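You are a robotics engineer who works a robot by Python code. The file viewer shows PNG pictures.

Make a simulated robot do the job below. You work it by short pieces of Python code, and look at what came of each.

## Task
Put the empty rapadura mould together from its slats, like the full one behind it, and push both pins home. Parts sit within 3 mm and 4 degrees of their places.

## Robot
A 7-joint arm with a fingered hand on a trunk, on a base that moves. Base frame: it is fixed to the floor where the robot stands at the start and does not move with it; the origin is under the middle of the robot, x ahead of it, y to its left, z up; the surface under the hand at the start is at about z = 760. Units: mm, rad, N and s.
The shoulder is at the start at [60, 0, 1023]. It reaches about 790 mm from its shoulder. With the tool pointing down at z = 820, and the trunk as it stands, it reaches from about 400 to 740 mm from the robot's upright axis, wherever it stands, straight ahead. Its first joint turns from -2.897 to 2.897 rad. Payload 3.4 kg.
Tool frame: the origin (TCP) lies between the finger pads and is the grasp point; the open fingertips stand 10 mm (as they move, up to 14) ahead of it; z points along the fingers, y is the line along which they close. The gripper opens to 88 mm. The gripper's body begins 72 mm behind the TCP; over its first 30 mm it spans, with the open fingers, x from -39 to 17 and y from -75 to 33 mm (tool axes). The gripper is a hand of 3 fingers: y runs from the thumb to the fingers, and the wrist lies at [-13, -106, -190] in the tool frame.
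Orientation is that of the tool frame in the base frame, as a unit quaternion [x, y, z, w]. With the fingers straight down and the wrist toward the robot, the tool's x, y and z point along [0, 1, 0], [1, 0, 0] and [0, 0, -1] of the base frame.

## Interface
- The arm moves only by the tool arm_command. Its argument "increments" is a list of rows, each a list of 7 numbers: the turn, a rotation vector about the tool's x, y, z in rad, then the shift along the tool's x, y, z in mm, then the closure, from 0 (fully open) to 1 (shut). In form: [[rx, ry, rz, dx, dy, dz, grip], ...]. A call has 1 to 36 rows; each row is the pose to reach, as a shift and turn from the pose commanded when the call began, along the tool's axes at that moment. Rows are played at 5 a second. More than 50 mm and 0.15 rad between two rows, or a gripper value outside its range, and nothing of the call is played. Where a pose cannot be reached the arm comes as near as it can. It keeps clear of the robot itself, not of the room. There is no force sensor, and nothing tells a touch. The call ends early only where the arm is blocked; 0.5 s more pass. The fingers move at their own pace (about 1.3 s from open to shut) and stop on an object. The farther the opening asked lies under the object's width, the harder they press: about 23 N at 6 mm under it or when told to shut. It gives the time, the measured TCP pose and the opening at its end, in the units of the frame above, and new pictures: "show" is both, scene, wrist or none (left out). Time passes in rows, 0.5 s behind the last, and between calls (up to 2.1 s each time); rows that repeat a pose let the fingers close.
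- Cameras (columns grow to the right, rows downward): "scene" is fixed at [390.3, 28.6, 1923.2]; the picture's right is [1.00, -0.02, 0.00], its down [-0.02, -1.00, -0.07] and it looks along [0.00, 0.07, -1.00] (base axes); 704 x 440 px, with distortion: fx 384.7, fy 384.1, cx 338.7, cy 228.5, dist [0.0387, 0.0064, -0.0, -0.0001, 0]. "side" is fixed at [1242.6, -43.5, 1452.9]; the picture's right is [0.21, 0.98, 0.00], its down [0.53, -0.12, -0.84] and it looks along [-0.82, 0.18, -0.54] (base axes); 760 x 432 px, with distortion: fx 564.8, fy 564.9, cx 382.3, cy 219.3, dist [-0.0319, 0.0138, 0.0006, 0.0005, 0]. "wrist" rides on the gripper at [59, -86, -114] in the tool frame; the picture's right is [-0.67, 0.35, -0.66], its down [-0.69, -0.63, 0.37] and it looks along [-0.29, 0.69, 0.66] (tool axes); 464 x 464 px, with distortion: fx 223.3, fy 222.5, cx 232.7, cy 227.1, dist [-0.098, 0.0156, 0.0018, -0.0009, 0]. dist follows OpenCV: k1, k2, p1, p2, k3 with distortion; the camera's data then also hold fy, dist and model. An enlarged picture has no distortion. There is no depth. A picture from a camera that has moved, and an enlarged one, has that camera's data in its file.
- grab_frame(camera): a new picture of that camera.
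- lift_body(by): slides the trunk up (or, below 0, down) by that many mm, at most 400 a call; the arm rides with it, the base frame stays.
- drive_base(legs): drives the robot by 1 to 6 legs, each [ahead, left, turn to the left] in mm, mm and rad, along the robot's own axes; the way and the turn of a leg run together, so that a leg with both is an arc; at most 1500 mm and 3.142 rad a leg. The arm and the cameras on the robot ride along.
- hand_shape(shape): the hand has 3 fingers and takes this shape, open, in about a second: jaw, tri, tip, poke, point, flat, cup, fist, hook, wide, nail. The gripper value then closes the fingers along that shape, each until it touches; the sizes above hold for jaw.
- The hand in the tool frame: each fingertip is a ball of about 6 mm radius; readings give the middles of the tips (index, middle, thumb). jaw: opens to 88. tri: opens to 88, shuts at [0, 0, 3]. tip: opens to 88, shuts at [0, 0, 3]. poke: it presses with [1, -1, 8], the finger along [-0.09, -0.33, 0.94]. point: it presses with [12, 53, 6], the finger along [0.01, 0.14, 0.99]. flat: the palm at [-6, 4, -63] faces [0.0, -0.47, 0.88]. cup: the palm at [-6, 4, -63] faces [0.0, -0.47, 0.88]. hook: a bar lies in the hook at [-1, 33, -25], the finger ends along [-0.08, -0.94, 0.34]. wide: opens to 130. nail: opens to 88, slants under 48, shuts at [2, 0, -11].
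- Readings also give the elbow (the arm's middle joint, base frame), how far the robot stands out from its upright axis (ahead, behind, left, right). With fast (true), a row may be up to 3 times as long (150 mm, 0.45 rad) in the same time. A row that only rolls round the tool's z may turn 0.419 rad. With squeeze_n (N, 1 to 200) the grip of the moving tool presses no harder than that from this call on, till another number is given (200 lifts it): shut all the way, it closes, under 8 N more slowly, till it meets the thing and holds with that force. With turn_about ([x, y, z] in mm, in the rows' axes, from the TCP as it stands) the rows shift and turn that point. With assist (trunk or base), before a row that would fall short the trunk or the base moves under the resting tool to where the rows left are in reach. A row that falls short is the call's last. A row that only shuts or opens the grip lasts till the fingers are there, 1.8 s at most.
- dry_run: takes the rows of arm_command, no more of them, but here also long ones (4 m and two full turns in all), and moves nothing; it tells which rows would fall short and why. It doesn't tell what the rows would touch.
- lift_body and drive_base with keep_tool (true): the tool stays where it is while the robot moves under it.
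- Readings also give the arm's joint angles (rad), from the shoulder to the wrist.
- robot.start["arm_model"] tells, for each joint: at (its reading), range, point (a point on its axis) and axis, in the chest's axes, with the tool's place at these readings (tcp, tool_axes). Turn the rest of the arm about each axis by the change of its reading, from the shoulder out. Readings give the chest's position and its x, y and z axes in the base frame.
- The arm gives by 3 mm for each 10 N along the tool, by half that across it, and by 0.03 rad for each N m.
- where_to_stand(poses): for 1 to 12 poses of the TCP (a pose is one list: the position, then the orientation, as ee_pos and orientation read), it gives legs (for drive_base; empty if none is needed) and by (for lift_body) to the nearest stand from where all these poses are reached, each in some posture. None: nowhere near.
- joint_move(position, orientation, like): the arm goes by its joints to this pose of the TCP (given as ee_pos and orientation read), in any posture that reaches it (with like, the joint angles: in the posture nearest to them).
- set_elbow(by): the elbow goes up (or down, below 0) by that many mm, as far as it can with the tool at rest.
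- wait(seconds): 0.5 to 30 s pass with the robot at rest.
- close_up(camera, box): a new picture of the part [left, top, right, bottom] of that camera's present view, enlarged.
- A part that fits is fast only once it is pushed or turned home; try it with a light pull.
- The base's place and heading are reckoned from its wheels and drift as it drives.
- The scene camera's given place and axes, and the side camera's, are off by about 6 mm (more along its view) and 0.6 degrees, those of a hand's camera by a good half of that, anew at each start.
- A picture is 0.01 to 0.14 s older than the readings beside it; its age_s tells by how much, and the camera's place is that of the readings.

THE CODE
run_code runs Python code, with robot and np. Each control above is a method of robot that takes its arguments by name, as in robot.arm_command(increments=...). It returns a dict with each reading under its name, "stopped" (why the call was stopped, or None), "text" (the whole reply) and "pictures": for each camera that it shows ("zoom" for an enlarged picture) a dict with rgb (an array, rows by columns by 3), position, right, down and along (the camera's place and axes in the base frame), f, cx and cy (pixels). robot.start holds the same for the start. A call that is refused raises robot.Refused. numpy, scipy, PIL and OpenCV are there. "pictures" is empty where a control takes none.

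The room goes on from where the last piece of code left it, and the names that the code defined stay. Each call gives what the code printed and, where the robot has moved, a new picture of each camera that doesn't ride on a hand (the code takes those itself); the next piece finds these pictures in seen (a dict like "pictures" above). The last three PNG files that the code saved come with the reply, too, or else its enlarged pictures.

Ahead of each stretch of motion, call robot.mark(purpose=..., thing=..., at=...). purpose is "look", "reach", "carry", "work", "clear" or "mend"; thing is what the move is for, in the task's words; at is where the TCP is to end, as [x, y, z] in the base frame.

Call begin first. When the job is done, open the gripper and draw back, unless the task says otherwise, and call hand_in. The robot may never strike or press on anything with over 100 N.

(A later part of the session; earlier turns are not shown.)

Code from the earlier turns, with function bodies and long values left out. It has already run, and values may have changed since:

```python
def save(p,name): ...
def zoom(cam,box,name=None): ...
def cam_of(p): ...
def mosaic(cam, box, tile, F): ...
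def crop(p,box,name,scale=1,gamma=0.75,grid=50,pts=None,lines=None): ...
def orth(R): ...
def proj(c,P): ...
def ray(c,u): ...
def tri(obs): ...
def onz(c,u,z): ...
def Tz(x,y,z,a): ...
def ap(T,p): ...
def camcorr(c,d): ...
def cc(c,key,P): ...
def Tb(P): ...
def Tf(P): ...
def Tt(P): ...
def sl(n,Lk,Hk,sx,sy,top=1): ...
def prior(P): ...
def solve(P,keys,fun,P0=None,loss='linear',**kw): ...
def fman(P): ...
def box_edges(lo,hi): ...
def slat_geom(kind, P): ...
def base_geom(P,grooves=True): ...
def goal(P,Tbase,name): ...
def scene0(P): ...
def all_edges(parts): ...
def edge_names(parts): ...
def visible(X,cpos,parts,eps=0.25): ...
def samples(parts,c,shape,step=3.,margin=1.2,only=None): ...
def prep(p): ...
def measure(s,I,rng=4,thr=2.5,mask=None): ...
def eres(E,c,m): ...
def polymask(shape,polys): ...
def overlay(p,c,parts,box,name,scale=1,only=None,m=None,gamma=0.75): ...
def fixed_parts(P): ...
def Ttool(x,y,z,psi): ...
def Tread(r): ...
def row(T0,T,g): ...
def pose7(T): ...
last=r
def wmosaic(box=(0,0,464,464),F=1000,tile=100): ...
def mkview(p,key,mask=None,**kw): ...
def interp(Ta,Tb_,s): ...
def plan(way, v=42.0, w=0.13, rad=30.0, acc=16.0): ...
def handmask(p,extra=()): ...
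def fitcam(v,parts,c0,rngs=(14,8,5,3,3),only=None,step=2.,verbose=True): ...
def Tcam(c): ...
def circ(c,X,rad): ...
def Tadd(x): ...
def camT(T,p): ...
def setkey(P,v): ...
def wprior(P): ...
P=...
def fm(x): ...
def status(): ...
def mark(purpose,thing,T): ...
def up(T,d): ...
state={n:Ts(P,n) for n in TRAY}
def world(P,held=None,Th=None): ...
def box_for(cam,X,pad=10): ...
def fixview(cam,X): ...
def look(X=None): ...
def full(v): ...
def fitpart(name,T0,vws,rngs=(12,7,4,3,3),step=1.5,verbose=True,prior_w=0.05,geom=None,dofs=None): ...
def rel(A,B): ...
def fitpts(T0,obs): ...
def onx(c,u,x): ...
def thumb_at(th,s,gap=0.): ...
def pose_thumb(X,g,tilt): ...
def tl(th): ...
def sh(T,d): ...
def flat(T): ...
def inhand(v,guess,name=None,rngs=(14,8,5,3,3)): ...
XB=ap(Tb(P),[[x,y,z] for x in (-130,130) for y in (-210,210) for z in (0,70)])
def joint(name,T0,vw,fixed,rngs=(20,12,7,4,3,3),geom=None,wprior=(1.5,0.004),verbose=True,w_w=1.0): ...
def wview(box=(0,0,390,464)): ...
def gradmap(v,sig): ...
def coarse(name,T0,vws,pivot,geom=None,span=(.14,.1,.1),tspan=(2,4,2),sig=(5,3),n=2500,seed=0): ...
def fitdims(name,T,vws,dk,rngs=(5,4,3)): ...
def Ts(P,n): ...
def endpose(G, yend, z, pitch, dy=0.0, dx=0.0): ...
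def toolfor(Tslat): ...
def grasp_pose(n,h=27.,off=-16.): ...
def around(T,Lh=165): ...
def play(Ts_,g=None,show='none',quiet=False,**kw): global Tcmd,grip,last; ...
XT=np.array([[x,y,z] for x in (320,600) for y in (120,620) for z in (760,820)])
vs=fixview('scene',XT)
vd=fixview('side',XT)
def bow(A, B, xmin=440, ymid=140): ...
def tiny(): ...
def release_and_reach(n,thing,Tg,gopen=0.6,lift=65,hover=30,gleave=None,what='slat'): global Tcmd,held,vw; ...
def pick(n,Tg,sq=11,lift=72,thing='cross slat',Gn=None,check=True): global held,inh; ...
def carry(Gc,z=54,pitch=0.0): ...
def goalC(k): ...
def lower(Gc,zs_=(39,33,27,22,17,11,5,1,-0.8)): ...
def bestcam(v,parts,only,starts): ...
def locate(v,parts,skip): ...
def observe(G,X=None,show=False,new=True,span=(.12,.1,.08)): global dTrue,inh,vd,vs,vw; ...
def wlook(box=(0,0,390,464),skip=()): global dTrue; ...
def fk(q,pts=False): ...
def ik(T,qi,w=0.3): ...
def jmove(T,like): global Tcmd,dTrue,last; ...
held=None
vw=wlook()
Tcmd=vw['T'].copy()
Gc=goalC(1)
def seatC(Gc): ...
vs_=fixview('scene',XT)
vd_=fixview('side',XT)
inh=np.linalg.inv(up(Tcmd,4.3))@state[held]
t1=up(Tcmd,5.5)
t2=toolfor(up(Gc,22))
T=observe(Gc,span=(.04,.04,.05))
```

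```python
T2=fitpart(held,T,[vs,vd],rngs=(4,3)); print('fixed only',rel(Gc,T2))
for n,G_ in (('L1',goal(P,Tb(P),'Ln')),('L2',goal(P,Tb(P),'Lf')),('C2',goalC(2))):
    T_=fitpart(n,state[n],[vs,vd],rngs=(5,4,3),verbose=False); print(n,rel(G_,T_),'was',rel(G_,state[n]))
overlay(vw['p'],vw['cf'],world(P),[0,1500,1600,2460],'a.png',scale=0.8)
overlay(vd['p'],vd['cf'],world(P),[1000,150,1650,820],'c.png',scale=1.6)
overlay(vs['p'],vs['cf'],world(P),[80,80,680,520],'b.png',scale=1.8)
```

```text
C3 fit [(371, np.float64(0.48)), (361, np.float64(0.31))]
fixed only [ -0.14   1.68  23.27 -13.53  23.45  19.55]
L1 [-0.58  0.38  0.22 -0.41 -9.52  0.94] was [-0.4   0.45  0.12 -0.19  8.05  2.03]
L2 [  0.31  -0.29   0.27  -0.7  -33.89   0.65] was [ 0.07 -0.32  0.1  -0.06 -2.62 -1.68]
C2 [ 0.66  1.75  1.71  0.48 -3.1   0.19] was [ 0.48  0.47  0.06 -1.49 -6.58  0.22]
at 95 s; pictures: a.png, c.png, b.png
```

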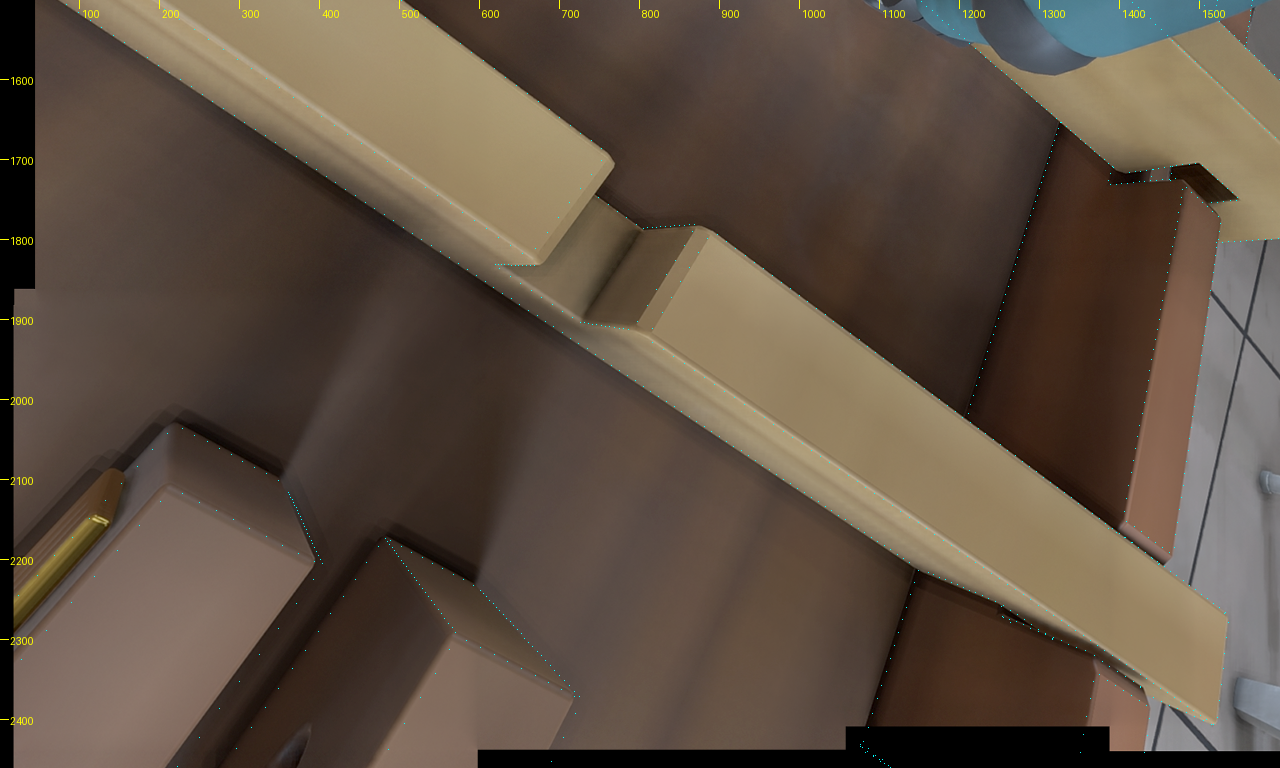

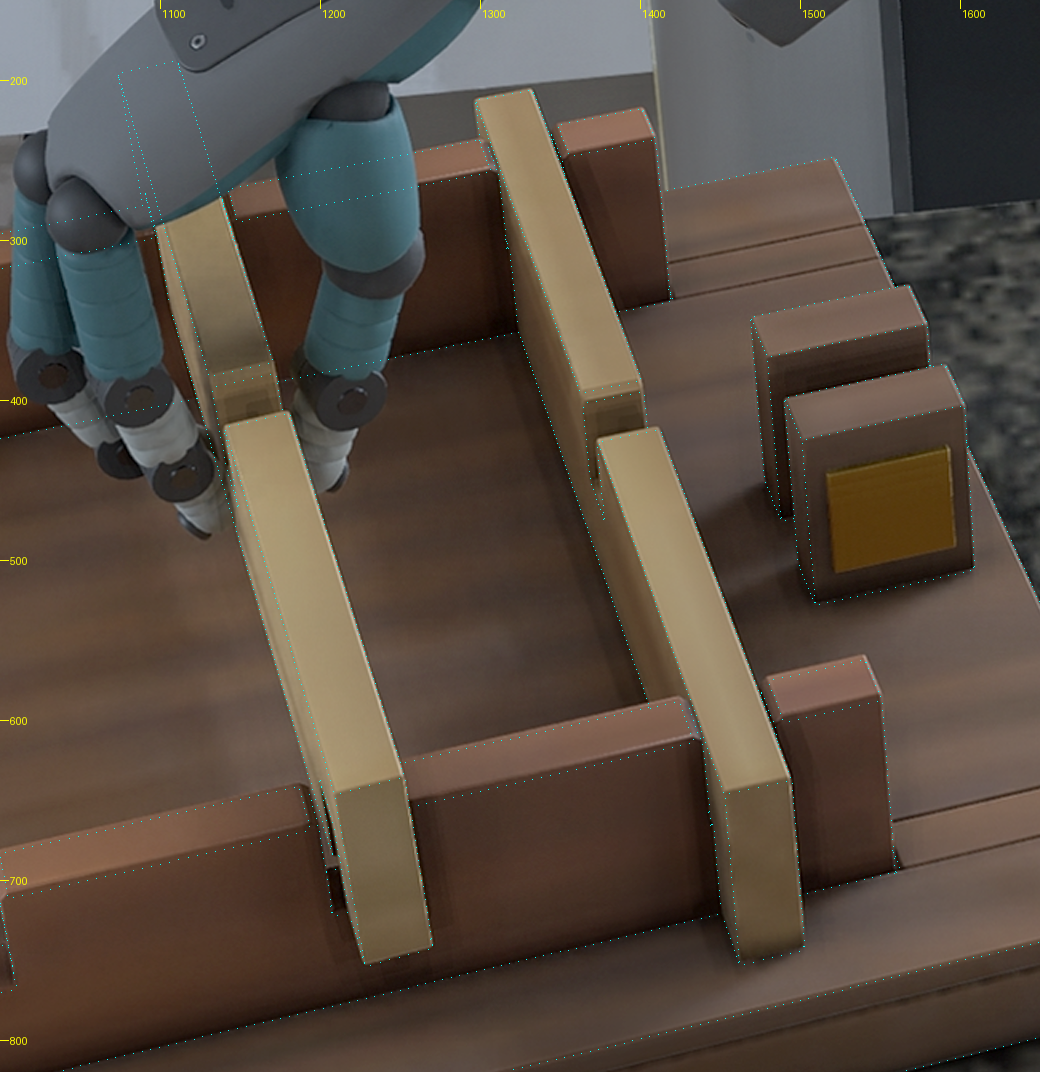

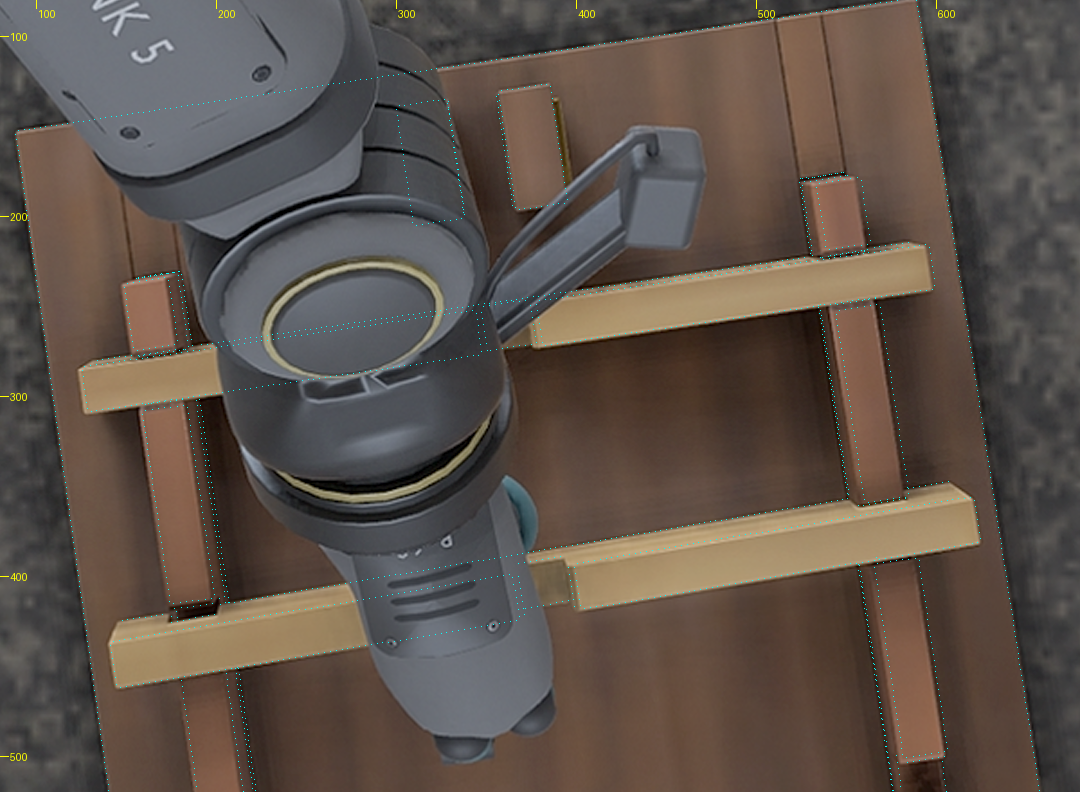

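```python
state['L2']=fitpart('L2',state['L2'],[vs,vd],rngs=(5,4,3),verbose=False); state['L1']=fitpart('L1',state['L1'],[vs,vd],rngs=(5,4,3),verbose=False)
t2=toolfor(up(Gc,21.8))
play([interp(Tcmd,t2,.5),t2])
def refit_static(names):
    for n in names: state[n]=fitpart(n,state[n],[vw,vs,vd],rngs=(6,4,3),verbose=False)
T=observe(Gc,span=(.04,.04,.04)); refit_static(['L1','L2']); T=observe(Gc,span=(.02,.02,.02),new=False)
print('goal now',rel(Gc,goalC(1)))
overlay(vd['p'],vd['cf'],world(P),[1000,150,1650,820],'c.png',scale=1.3)
```

```text
t 95.6 pos [398.18 -78.21 814.3 ] err [ 0.81 -1.11  0.04] rot mrad [2.4 0.4 0.4] w 3.9 tips [[7.1, 8.0, 4.3], [-9.3, 9.2, 4.3], [0.8, -11.0, 3.4]] q [-0.476, 0.632, -0.915, 2.176, -0.541, 0.255, 1.702]
wrist part 376 0.6 static 2206 0.62 [(325, 0.77), (380, 0.24)] true-cmd [ 2.65  4.38  0.91  0.71  2.46 -2.08]
in-hand change [  0.28  -0.46  -0.71 -12.83  -0.57  33.66]
vs goal [  0.28  -0.46  21.09 -12.83  -0.57  33.66] ends [[4.09, -113.58, 22.54], [-3.53, 112.66, 19.64]]
tips in slat [[9.4, -8.9, 8.6], [10.3, -25.3, 7.8], [-9.7, -14.9, 8.3]]
wrist part 372 0.63 static 2441 0.51 [(327, 0.76), (379, 0.22)] true-cmd [ 2.69  4.39  0.88  0.68  2.2  -2.13]
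in-hand change [ 0.    0.03  0.02 -0.2  -0.    0.06]
vs goal [  0.28  -0.43  21.11 -13.03  -0.58  33.72] ends [[4.1, -113.54, 22.59], [-3.53, 112.69, 19.64]]
tips in slat [[9.4, -8.9, 8.6], [10.3, -25.3, 7.8], [-9.7, -14.9, 8.3]]
goal now [ 0.02 -0.12  0.    0.    0.    0.68]
at 96 s; pictures: scene, side, c.png
```

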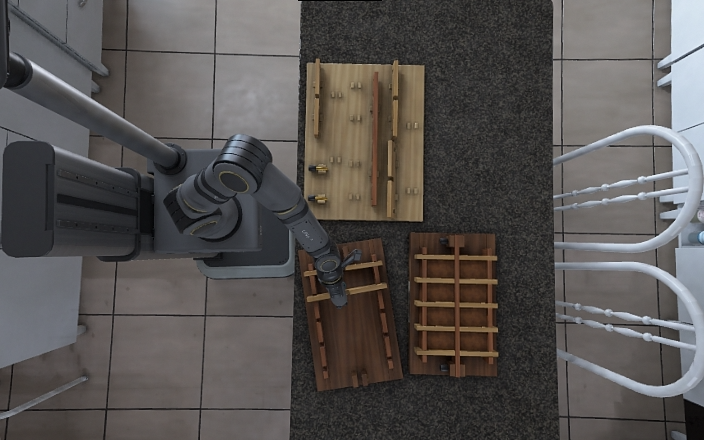

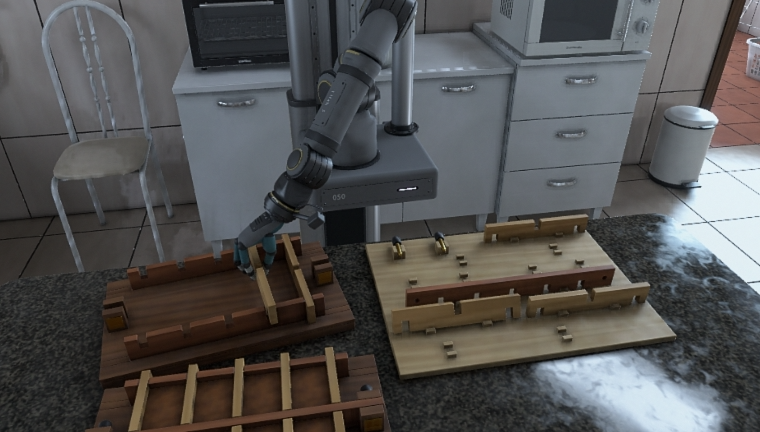

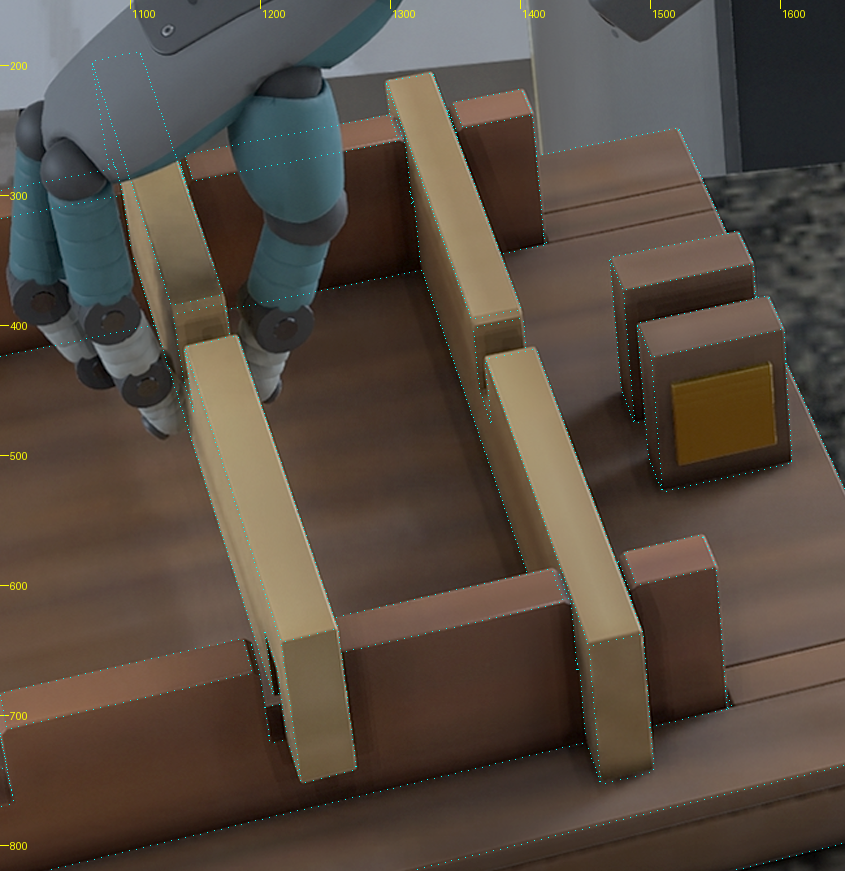

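```python
t1=up(Tcmd,3); t2=toolfor(up(Gc,25))
play([t1,interp(t1,t2,.5),t2,t2])
T=observe(Gc,span=(.04,.04,.05)); refit_static(['L1','L2'])
print('L1',rel(goal(P,Tb(P),'Ln'),state['L1']),'L2',rel(goal(P,Tb(P),'Lf'),state['L2']))
overlay(vd['p'],vd['cf'],world(P),[1000,150,1650,820],'c.png',scale=1.)
```

```text
t 96.4 pos [397.79 -78.31 818.5 ] err [ 0.16 -2.15  0.59] rot mrad [-0.4  2.5  2.2] w 3.9 tips [[7.1, 8.0, 4.3], [-9.3, 9.2, 4.3], [-0.6, -11.1, 3.2]] q [-0.49, 0.625, -0.925, 2.175, -0.525, 0.281, 1.719]
wrist part 364 0.79 static 2474 0.53 [(324, 0.75), (364, 0.4)] true-cmd [ 2.6   4.38  0.89 -1.93 -0.82 -3.92]
in-hand change [-0.2  -0.64 -0.11 -5.99 -2.38 16.89]
vs goal [-0.2  -0.64 24.89 -5.99 -2.38 16.89] ends [[1.71, -113.81, 25.57], [-2.11, 112.54, 24.21]]
tips in slat [[9.4, -8.6, 8.6], [10.1, -25.0, 7.8], [-9.9, -15.7, 8.4]]
L1 [-0.36  0.33  0.02 -1.22  8.26  1.45] L2 [  0.17  -0.32   0.01  -0.29 -10.3    0.38]
at 96 s; pictures: scene, side, c.png
```

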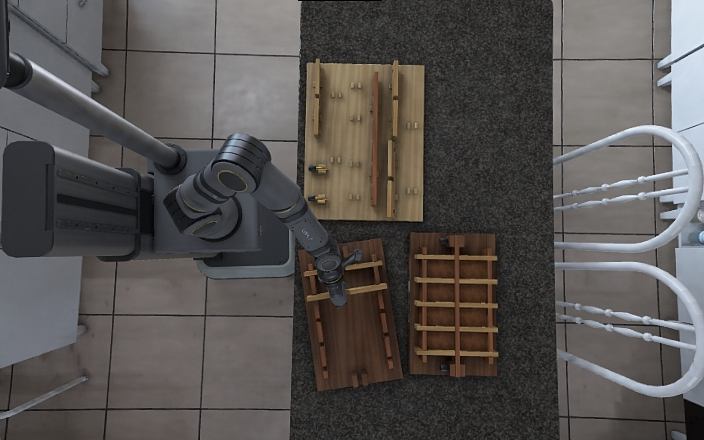

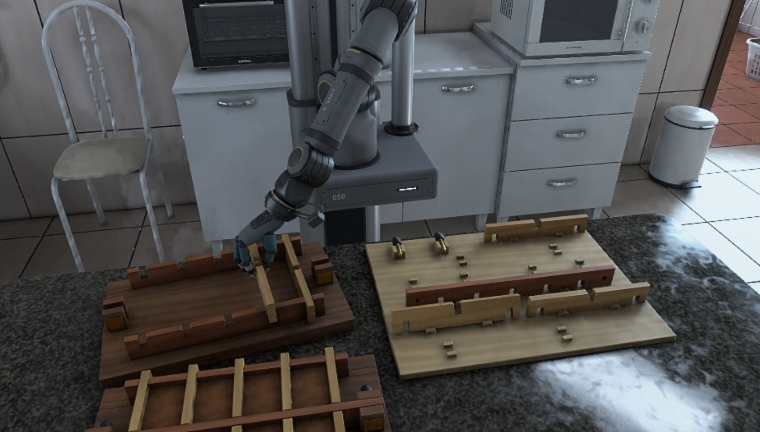

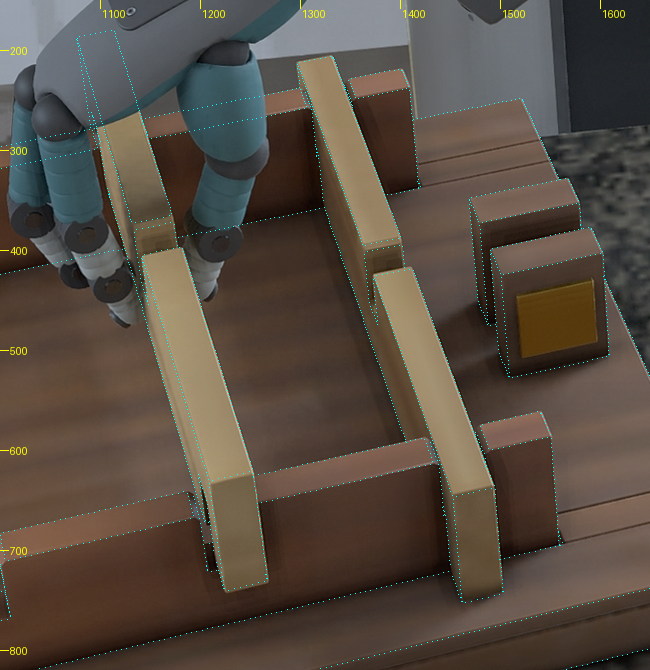

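```python
Gd=Gc@Tadd([0,0.2,0,0,0,-0.003])
play([toolfor(up(Gd,z)) for z in (24.5,23,20.5,18,16)])
T=observe(Gc,span=(.04,.04,.05))
if rel(Gc,T)[2]<18:
    play([toolfor(up(Gc,z)) for z in (12,7,3)])
    T=observe(Gc,span=(.04,.04,.03))
overlay(vd['p'],vd['cf'],world(P),[1000,150,1650,820],'c.png',scale=1.)
```

```text
t 98.0 pos [399.08 -77.51 809.4 ] err [ 0.65 -1.58  0.48] rot mrad [ 3.5 -0.1  0.5] w 3.9 tips [[7.1, 8.0, 4.3], [-9.3, 9.2, 4.3], [-0.6, -11.1, 3.2]] q [-0.473, 0.658, -0.904, 2.166, -0.503, 0.267, 1.738]
wrist part 351 0.47 static 2312 0.71 [(327, 0.65), (338, 0.25)] true-cmd [ 2.39  4.1   1.21  2.46  4.24 -2.33]
in-hand change [-0.36  0.27  0.15 26.57  4.26  4.49]
vs goal [-0.35  0.47 16.15 26.58  4.22  1.49] ends [[-0.19, -112.68, 13.14], [-0.52, 113.62, 19.16]]
tips in slat [[9.4, -8.8, 8.4], [10.0, -25.2, 7.9], [-10.0, -15.8, 8.3]]
t 98.9 pos [399.87 -77.2  796.  ] err [ 1.52 -0.98 -0.24] rot mrad [ 3.9 -0.1  3.1] w 3.8 tips [[7.1, 8.0, 4.3], [-9.3, 9.2, 4.3], [-0.6, -11.1, 3.2]] q [-0.456, 0.709, -0.876, 2.143, -0.489, 0.269, 1.742]
wrist part 328 0.33 static 2135 0.55 [(324, 0.77), (346, 0.27)] true-cmd [ 2.54  4.16  0.51  1.34  3.91 -5.38]
in-hand change [ -0.02   0.15   0.41 -10.45  -3.02   4.32]
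vs goal [ -0.02   0.15   3.41 -10.45  -3.02   4.32] ends [[0.46, -113.03, 4.59], [-0.51, 113.34, 2.23]]
tips in slat [[9.5, -9.0, 8.6], [10.0, -25.4, 7.9], [-9.9, -15.9, 8.5]]
at 99 s; pictures: scene, side, c.png
```

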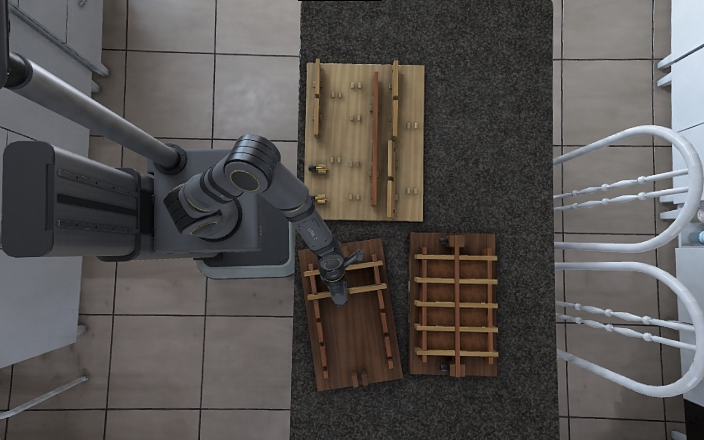

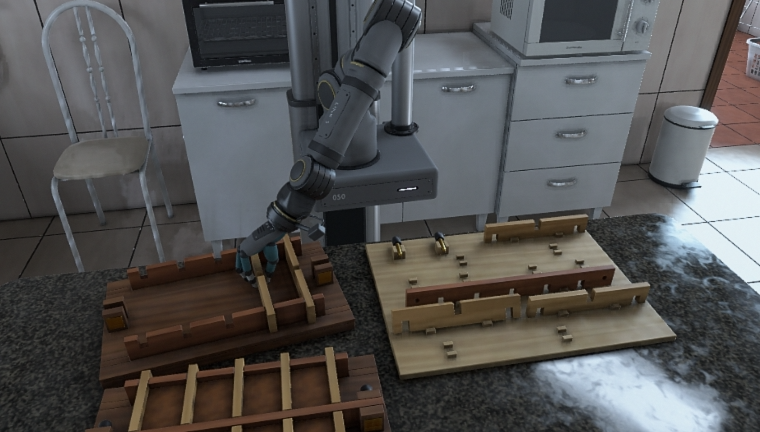

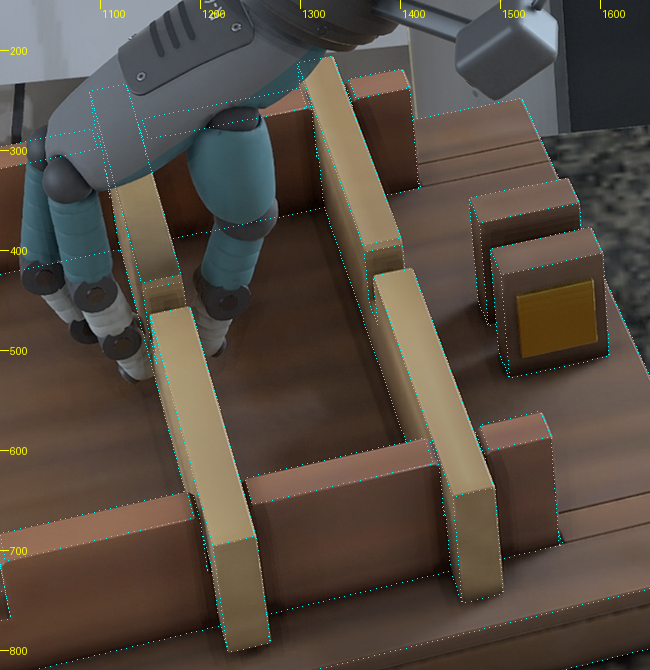

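```python
state[held]=Gc.copy()
TC4=state['C4'].copy(); Tup=Ts(P,'C4')
X_=ap(Tup,[0,-16,28]); Tg=Ttool(*X_,P['C4a'])
Tg_off=Tg@Tadd([0,-6,0,0,0,0])
mark('clear','cross slat',up(Tcmd,70))
play([Tcmd],g=0.75,quiet=True); held=None
mark('reach','cross slat',Tg)
a,b=up(Tcmd,72),up(Tg_off,66)
path=plan([a,b,up(Tg_off,30)],v=44,rad=26,acc=12)
play(path,g=[.75]*4+[.6]*(len(path)-4))
vw=wlook(); Tcmd=vw['T'].copy(); dTrue=np.eye(4)
vs=fixview('scene',XB); vd=fixview('side',XB)
for n,G_ in (('C3',goalC(1)),('C2',goalC(2))):
    state[n]=fitpart(n,state[n],[vs,vd],rngs=(6,4,3),verbose=False); print(n,rel(G_,state[n]))
state['C4']=fitpart('C4',state['C4'],[vw],rngs=(7,4,3)); print(rel(Tup,state['C4']))
overlay(vw['p'],vw['cf'],world(P),[0,0,2100,2400],'a.png',scale=0.4)
overlay(vd['p'],vd['cf'],world(P),[150,0,1800,1150],'c.png',scale=0.7)
```

```text
t 104.0 pos [559.74 231.14 826.76] err [ 1.67 -1.    0.67] rot mrad [ 2.1 -0.5 -0.3] w 35.0 tips [[6.2, 23.8, 2.7], [-8.7, 23.8, 3.0], [0.0, -23.8, 2.4]] q [-0.312, 0.567, -0.154, 1.836, -0.511, 0.131, 0.738]
true-cmd [-0.6   3.    0.37 -0.36  4.21 -0.34]
C3 [-0.57  2.56  1.69  2.13  5.6  -0.16]
C2 [ 0.6   3.03  2.12  1.01 -3.14 -0.77]
C4 fit [(193, np.float64(0.44))]
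[   1.96    0.11    2.9    -0.75 -440.5     1.39]
at 104 s; pictures: scene, side, a.png, c.png
```

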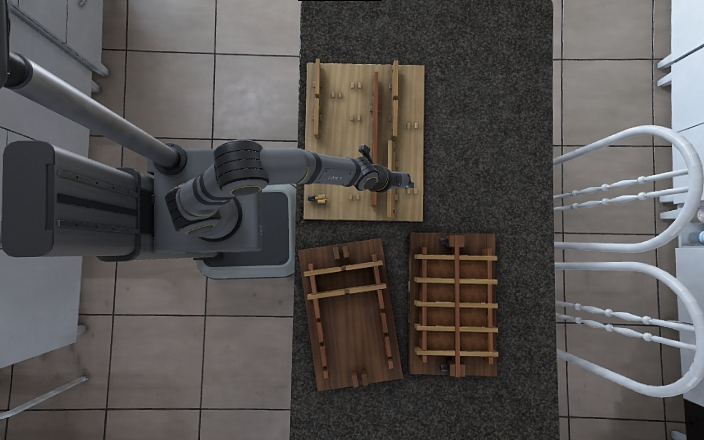

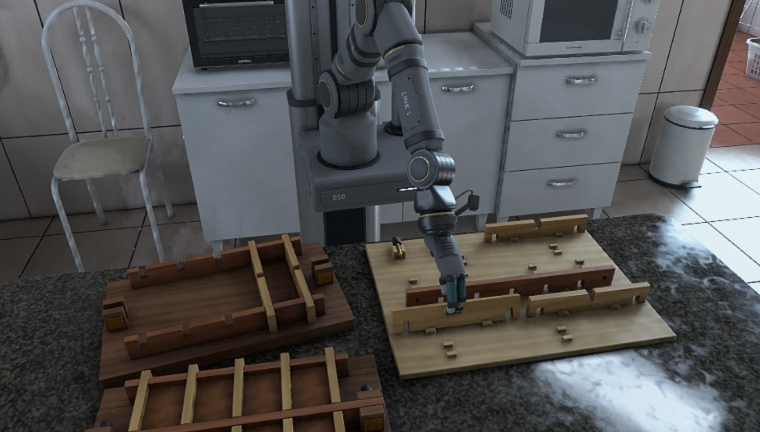

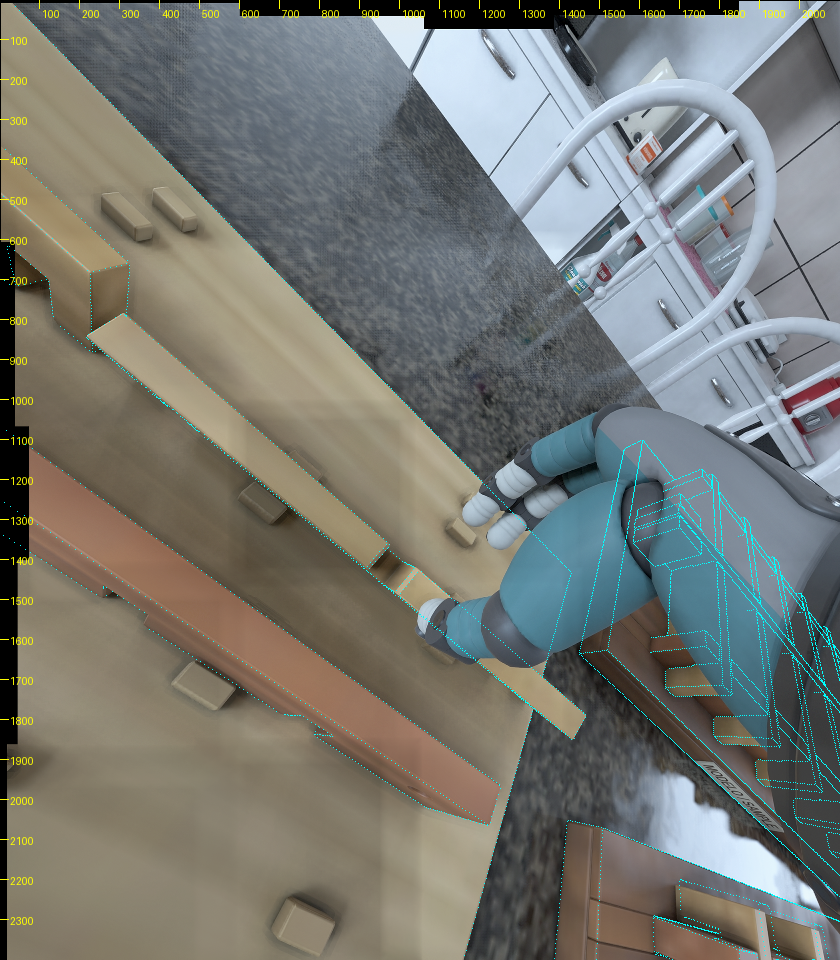

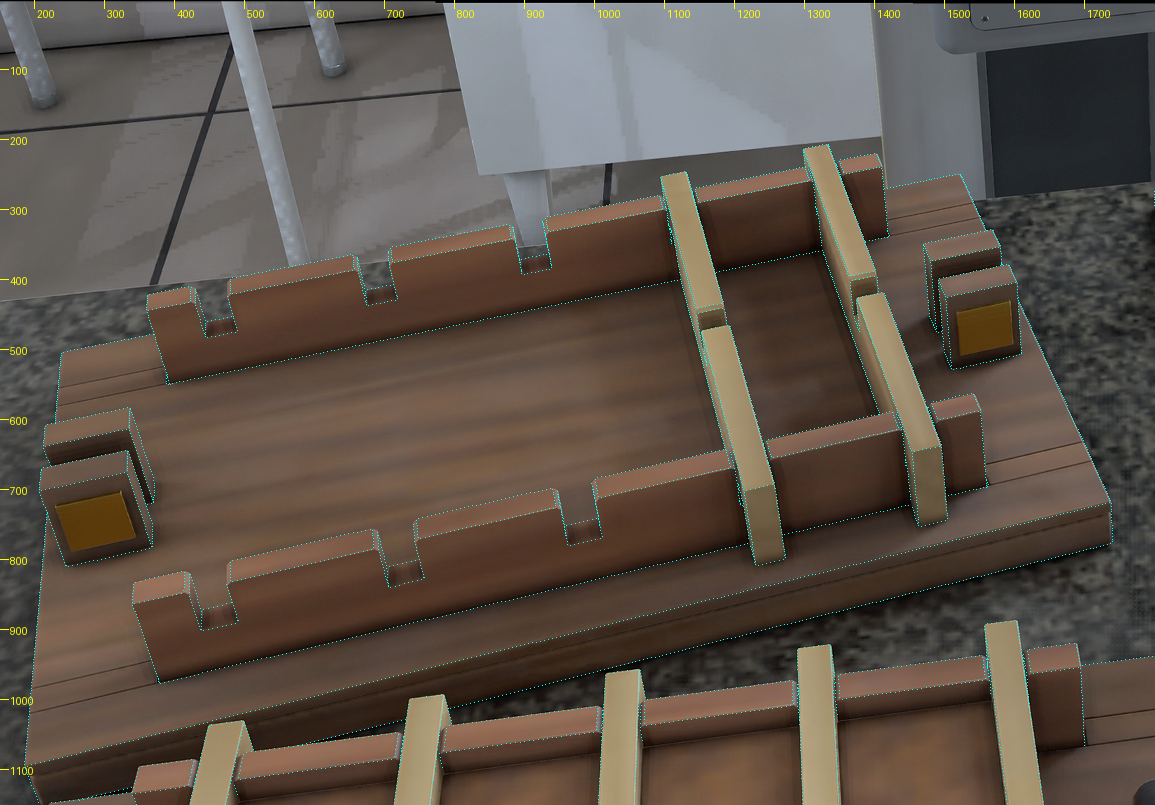

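```python
state['C3']=goalC(1)@Tadd([-.4,0.2,0,0,0,0]); state['C2']=goalC(2)@Tadd([.5,0.4,0,0,0,0])
Tg_off=Tg@Tadd([0,-6.5,0,0,0,0]); Tgc=Tg@Tadd([0,1.2,0,0,0,0])
path=plan([up(Tg_off,22),Tg_off],v=14,acc=7,rad=6)
play(path+[interp(Tg_off,Tgc,.35),interp(Tg_off,Tgc,.7),Tgc,Tgc,Tgc],g=[.6]*len(path)+[.6,.6,.6,.79,.79])
vw=wlook(skip=['C4'])
T_=coarse('C4',Tup@Tadd([1,0,1,0,-.15,0]),[vw],np.array([0,0,0.]),span=(.01,.3,.02),tspan=(2.5,1.5,2))
state['C4']=fitpart('C4',T_,[vw],rngs=(7,4,3)); print(rel(Tup,state['C4']))
print('tips in slat',ap(np.linalg.inv(state['C4'])@vw['T'],last['fingertips']).round(1).tolist())
overlay(vw['p'],vw['cf'],world(P),[0,0,2100,2400],'a.png',scale=0.4)
```

```text
t 107.3 pos [564.11 230.15 796.96] err [-1.15 -1.7   0.87] rot mrad [-6.4 -0.4 -0.3] w 16.9 tips [[5.1, 15.3, 3.6], [-9.4, 15.2, 2.5], [0.1, -14.7, 1.5]] q [-0.38, 0.661, -0.234, 1.813, -0.51, 0.061, 0.78]
true-cmd [-0.01 -0.93  0.05  0.9  -5.17 -0.31]
C4 fit [(402, np.float64(0.39))]
[ 0.36  0.69  0.07 -0.47 -3.24  0.07]
tips in slat [[15.3, -11.6, 24.2], [15.2, -26.1, 25.4], [-14.7, -16.6, 26.4]]
at 107 s; pictures: scene, side, a.png
```

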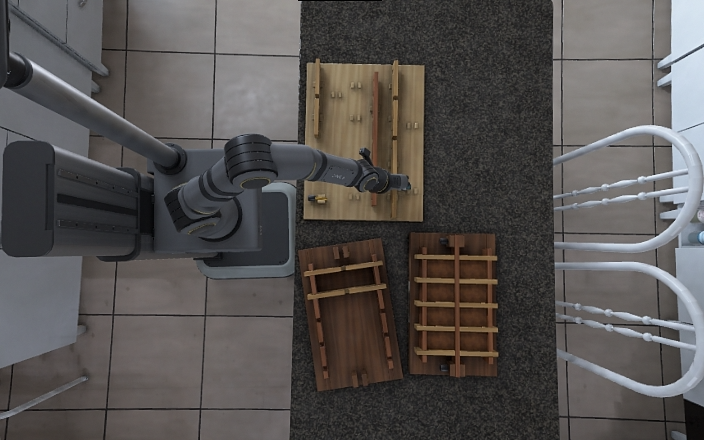

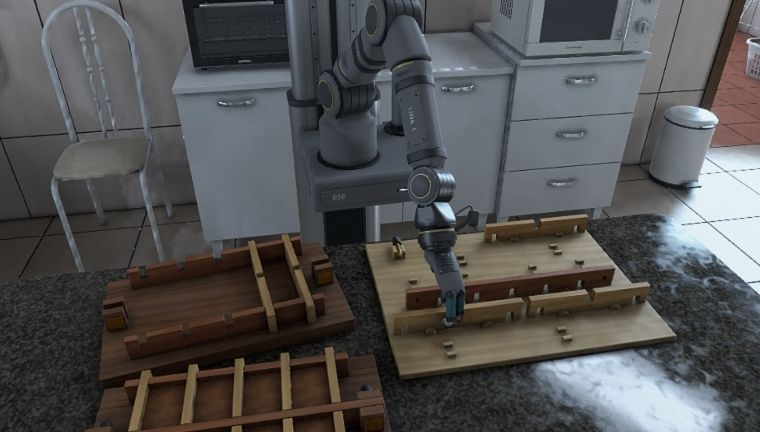

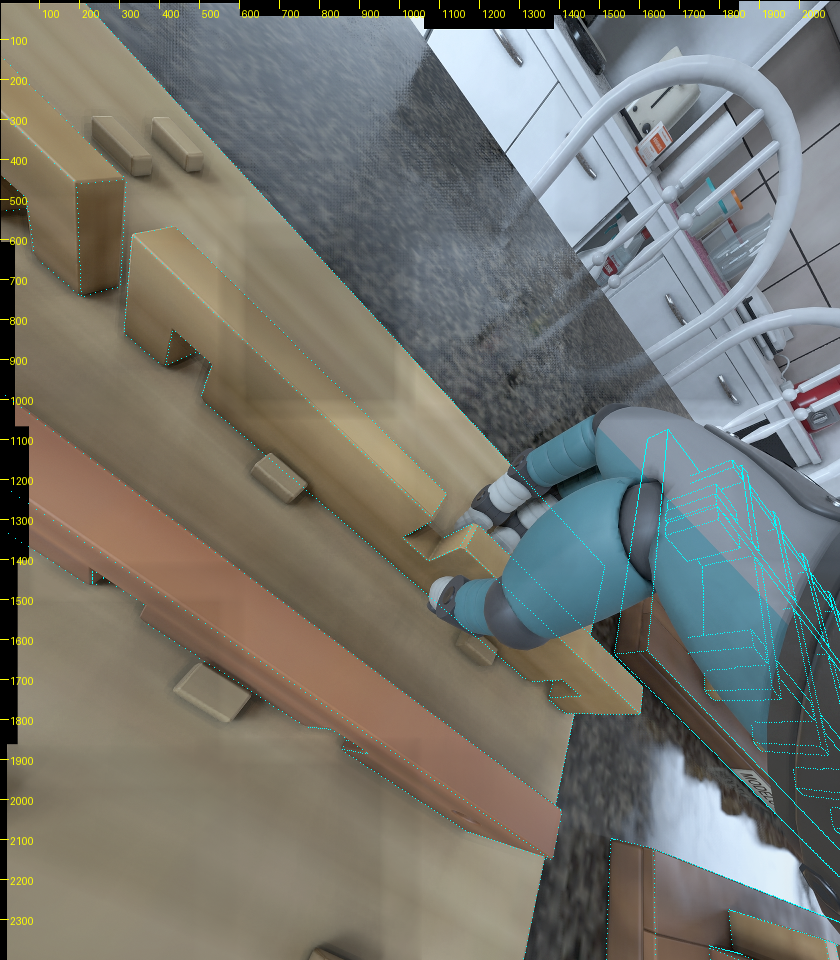

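```python
OFFS=4.5
def Goff(Gc,z,o): return Gc@Tadd([0,o,z,0,0,0])
def grab_lift(n,Gn,sq=11,lift=72,thing='cross slat'):
    global held,inh
    play([Tcmd],g=1.0,squeeze_n=sq)
    held=n; inh=np.linalg.inv(Tcmd)@state[n]
    mark('carry',thing,toolfor(Gn))
    play(plan([up(Tcmd,lift)],v=22,acc=7))
    return observe(up(flat(state[n]),lift),X=around(Tcmd@inh,{'C':120,'B':205}[n[0]]))
Gc=goalC(0)
T=grab_lift('C4',Gc)
carry(Goff(Gc,0,OFFS),z=52)
T=observe(Gc)
play(plan([toolfor(Goff(Gc,42.5,OFFS))],v=6,w=0.025,acc=3))
T=observe(Gc,span=(.05,.05,.06))
overlay(vw['p'],vw['cf'],world(P),[0,0,2100,2400],'a.png',scale=0.4)
overlay(vd['p'],vd['cf'],world(P),[150,0,1800,1150],'c.png',scale=0.7)
```

```text
t 108.4 pos [564.01 230.16 796.66] err [-1.25 -1.7   0.57] rot mrad [-6.4 -0.4 -0.3] w 8.5 tips [[5.3, 9.5, 3.4], [-9.7, 10.7, 3.5], [0.0, -9.9, 1.4]] q [-0.38, 0.661, -0.234, 1.813, -0.51, 0.061, 0.78]
t 110.0 pos [563.18 231.31 868.66] err [-2.08 -0.54  0.57] rot mrad [-6.4 -0.4  2.5] w 8.3 tips [[5.6, 9.9, 3.7], [-9.7, 10.7, 3.5], [0.0, -9.9, 1.4]] q [-0.239, 0.473, -0.065, 1.813, -0.475, 0.251, 0.654]
wrist part 362 0.3 static 2197 0.48 [(459, 0.68), (501, 0.3)] true-cmd [-0.17 -1.25  0.47 -0.71 -6.02 -0.89]
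in-hand change [ -0.85  -0.68  -0.08 -25.51  10.73  17.04]
vs goal [ -0.85  -0.68  -0.02 -26.01   7.5   17.  ] ends [[1.08, -113.82, 2.92], [-2.79, 112.45, -2.95]]
tips in slat [[10.0, -11.4, 23.6], [10.5, -26.7, 23.5], [-9.9, -16.7, 25.6]]
rows 16
t 113.8 pos [ 410.48 -146.87  860.94] err [-2.45 -0.14  1.1 ] rot mrad [ 0.7 -0.7 -2.3] w 8.3 tips [[6.8, 9.0, 3.3], [-9.7, 10.7, 3.5], [0.0, -9.9, 1.4]] q [-0.117, 0.522, -0.75, 1.953, -0.429, 0.417, 1.351]
wrist part 438 0.53 static 2130 0.54 [(435, 0.31), (196, 0.34)] true-cmd [-0.21  2.93 -1.47 -1.04  1.24  2.19]
in-hand change [  4.02  -0.3    1.8  -13.46   9.3   -1.16]
vs goal [  4.02   4.2   53.8  -13.46   9.3   -1.16] ends [[3.9, -108.98, 55.32], [4.14, 117.38, 52.27]]
tips in slat [[9.0, -10.4, 24.2], [10.5, -26.9, 23.4], [-10.0, -16.9, 25.5]]
t 115.1 pos [ 410.48 -143.96  850.44] err [-1.89 -1.43  2.15] rot mrad [-1.1  1.3 -1.4] w 8.9 tips [[6.8, 9.0, 3.3], [-9.1, 10.3, 3.4], [0.0, -9.9, 1.4]] q [-0.147, 0.553, -0.771, 1.979, -0.436, 0.365, 1.396]
wrist part 429 0.54 static 2085 0.56 [(382, 0.45), (331, 0.57)] true-cmd [ 0.14  3.87 -1.42 -1.85  1.11  1.01]
in-hand change [ 0.74  0.55 -0.03  1.66 -2.4  13.94]
vs goal [ 0.74  5.05 42.47  1.66 -2.4  13.94] ends [[2.32, -108.13, 42.29], [-0.83, 118.23, 42.66]]
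tips in slat [[9.2, -10.7, 24.2], [10.0, -26.6, 23.5], [-10.0, -16.9, 25.5]]
at 115 s; pictures: scene, side, a.png, c.png
```

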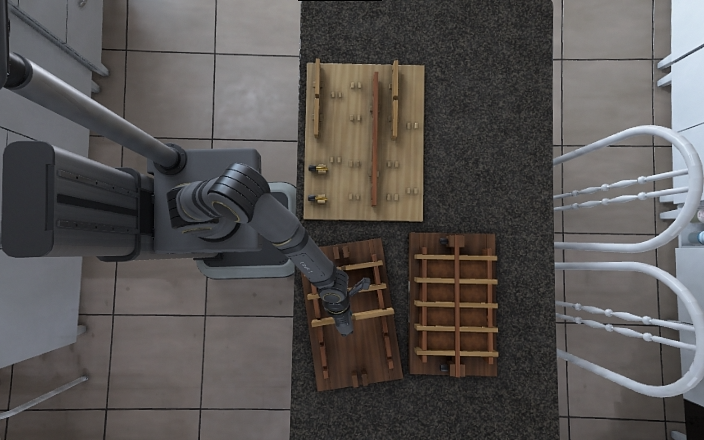

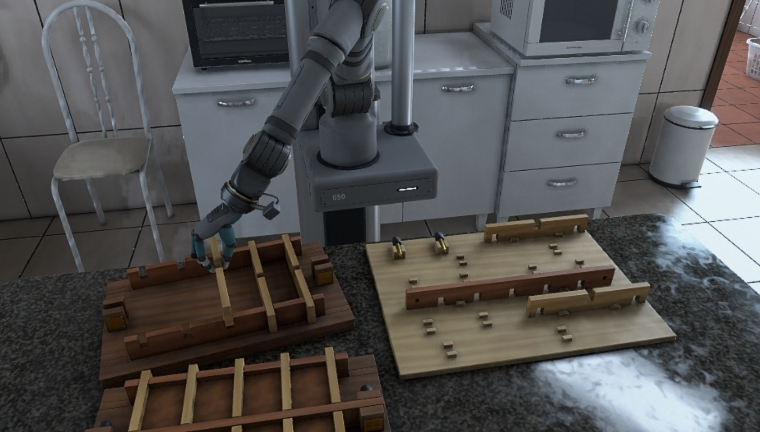

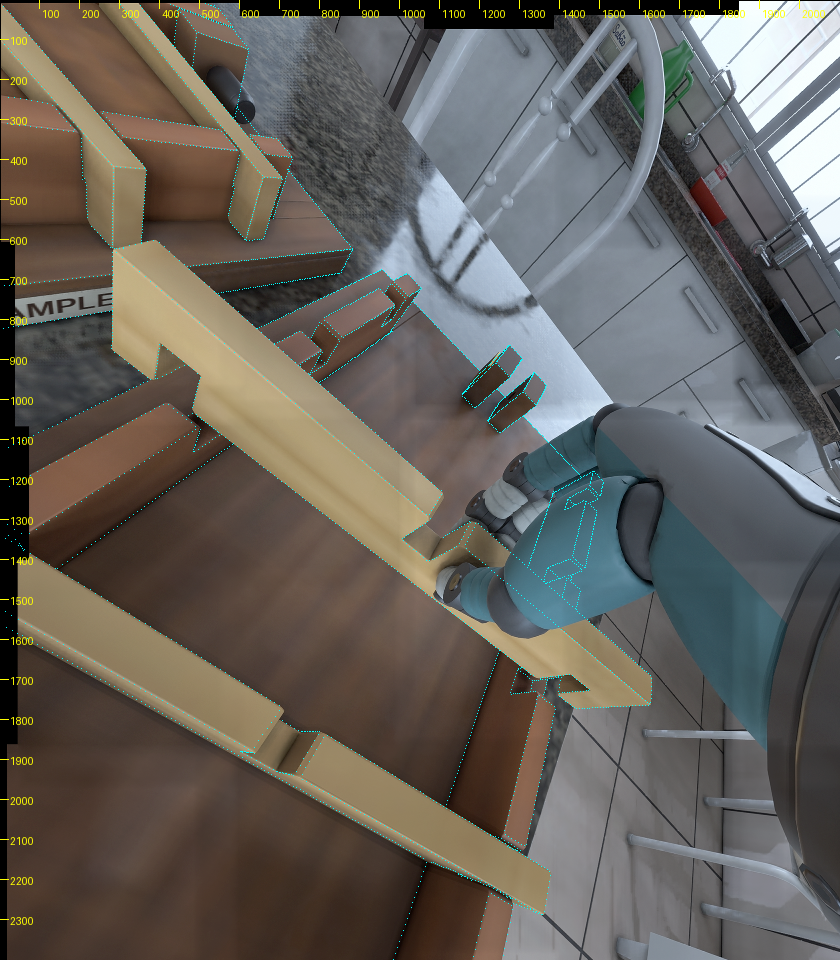

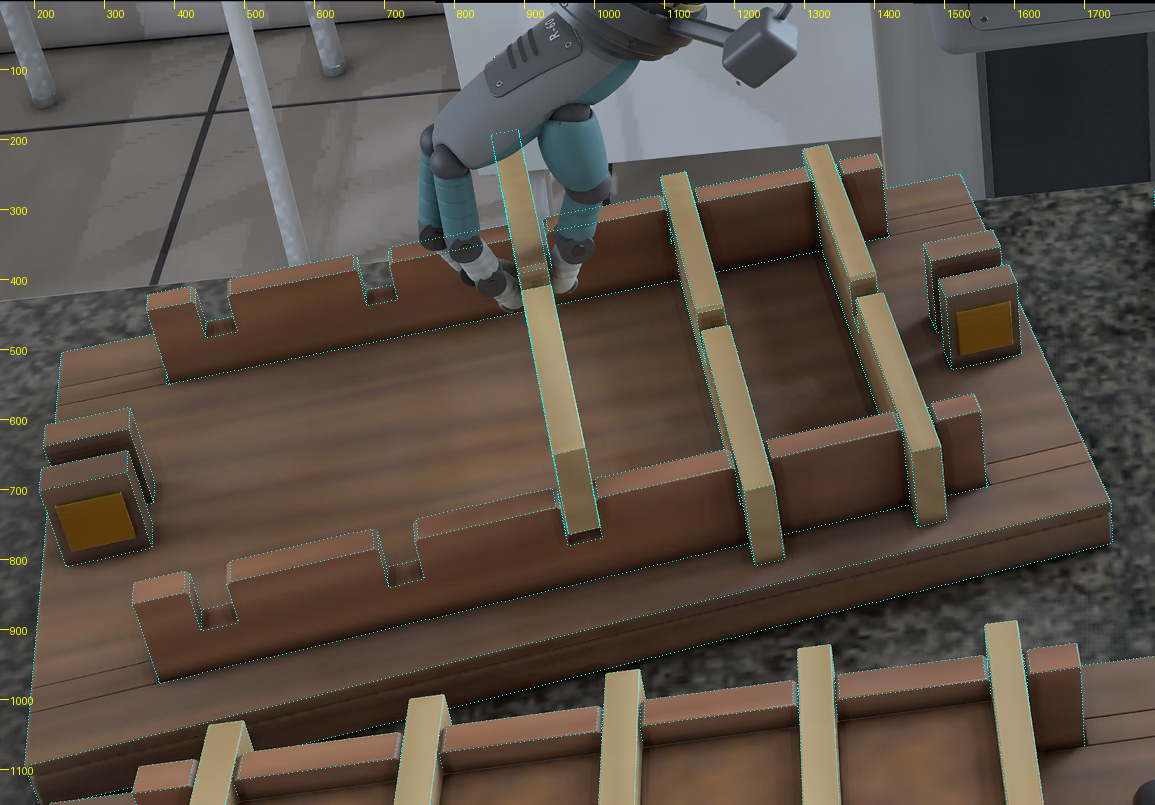

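```python
def seatC(Gc):
    play([toolfor(Goff(Gc,z,OFFS)) for z in (41.5,39.5,37,33,28,24)])
    T=observe(Gc,span=(.08,.05,.05)); r_=rel(Gc,T)
    if abs(r_[2]-24)>2.5 or abs(r_[3])>45 or abs(r_[5])>12: print('STAGE 1 DOUBT'); return T
    play([toolfor(Goff(Gc,z,o)) for z,o in ((22.5,2.8),(21,1.2),(19,0.2),(16,0),(13,0))])
    T=observe(Gc,span=(.08,.05,.04)); r_=rel(Gc,T)
    if abs(r_[2]-13)>2.5 or abs(r_[3])>45: print('STAGE 2 DOUBT'); return T
    play([toolfor(Goff(Gc,z,0)) for z in (9,4,1,-0.8)])
    return observe(Gc,span=(.05,.04,.03))
T=seatC(Gc)
overlay(vw['p'],vw['cf'],world(P),[0,0,2100,2400],'a.png',scale=0.4)
overlay(vd['p'],vd['cf'],world(P),[150,0,1800,1150],'c.png',scale=0.7)
```

```text
t 116.7 pos [ 409.87 -141.25  831.34] err [-1.94  0.42  1.49] rot mrad [-1.  -2.6  2.5] w 8.6 tips [[6.8, 9.0, 3.3], [-9.1, 10.3, 3.4], [0.0, -9.9, 1.4]] q [-0.152, 0.611, -0.77, 1.986, -0.424, 0.323, 1.431]
wrist part 410 0.55 static 2016 0.59 [(358, 0.4), (361, 0.68)] true-cmd [-0.06  3.21 -1.31 -4.62  3.05 -3.86]
in-hand change [ -0.29   0.65   0.54  31.77 -13.41   1.31]
vs goal [ -0.29   5.15  24.54  31.77 -13.41   1.31] ends [[-0.12, -107.99, 20.95], [-0.46, 118.28, 28.14]]
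tips in slat [[9.1, -10.7, 23.8], [9.9, -26.6, 23.6], [-10.0, -17.0, 25.5]]
t 118.3 pos [ 406.05 -143.63  819.64] err [-1.52 -0.84  0.73] rot mrad [-4.   0.6 -4.2] w 8.1 tips [[6.8, 9.0, 3.3], [-9.1, 10.3, 3.4], [1.0, -10.4, 1.3]] q [-0.122, 0.644, -0.742, 1.965, -0.41, 0.342, 1.417]
wrist part 355 0.63 static 2020 0.57 [(409, 0.33), (483, 0.89)] true-cmd [ 0.68  3.13 -0.89 -5.53 -0.02  3.64]
in-hand change [ -0.34  -0.32  -1.3  -55.01  -0.1   -0.55]
vs goal [ -0.34  -0.32  11.7  -55.01  -0.1   -0.55] ends [[-0.4, -113.34, 17.93], [-0.28, 112.71, 5.48]]
tips in slat [[9.4, -11.0, 24.1], [10.1, -26.9, 23.0], [-10.2, -16.3, 25.6]]
STAGE 2 DOUBT
at 118 s; pictures: scene, side, a.png, c.png
```

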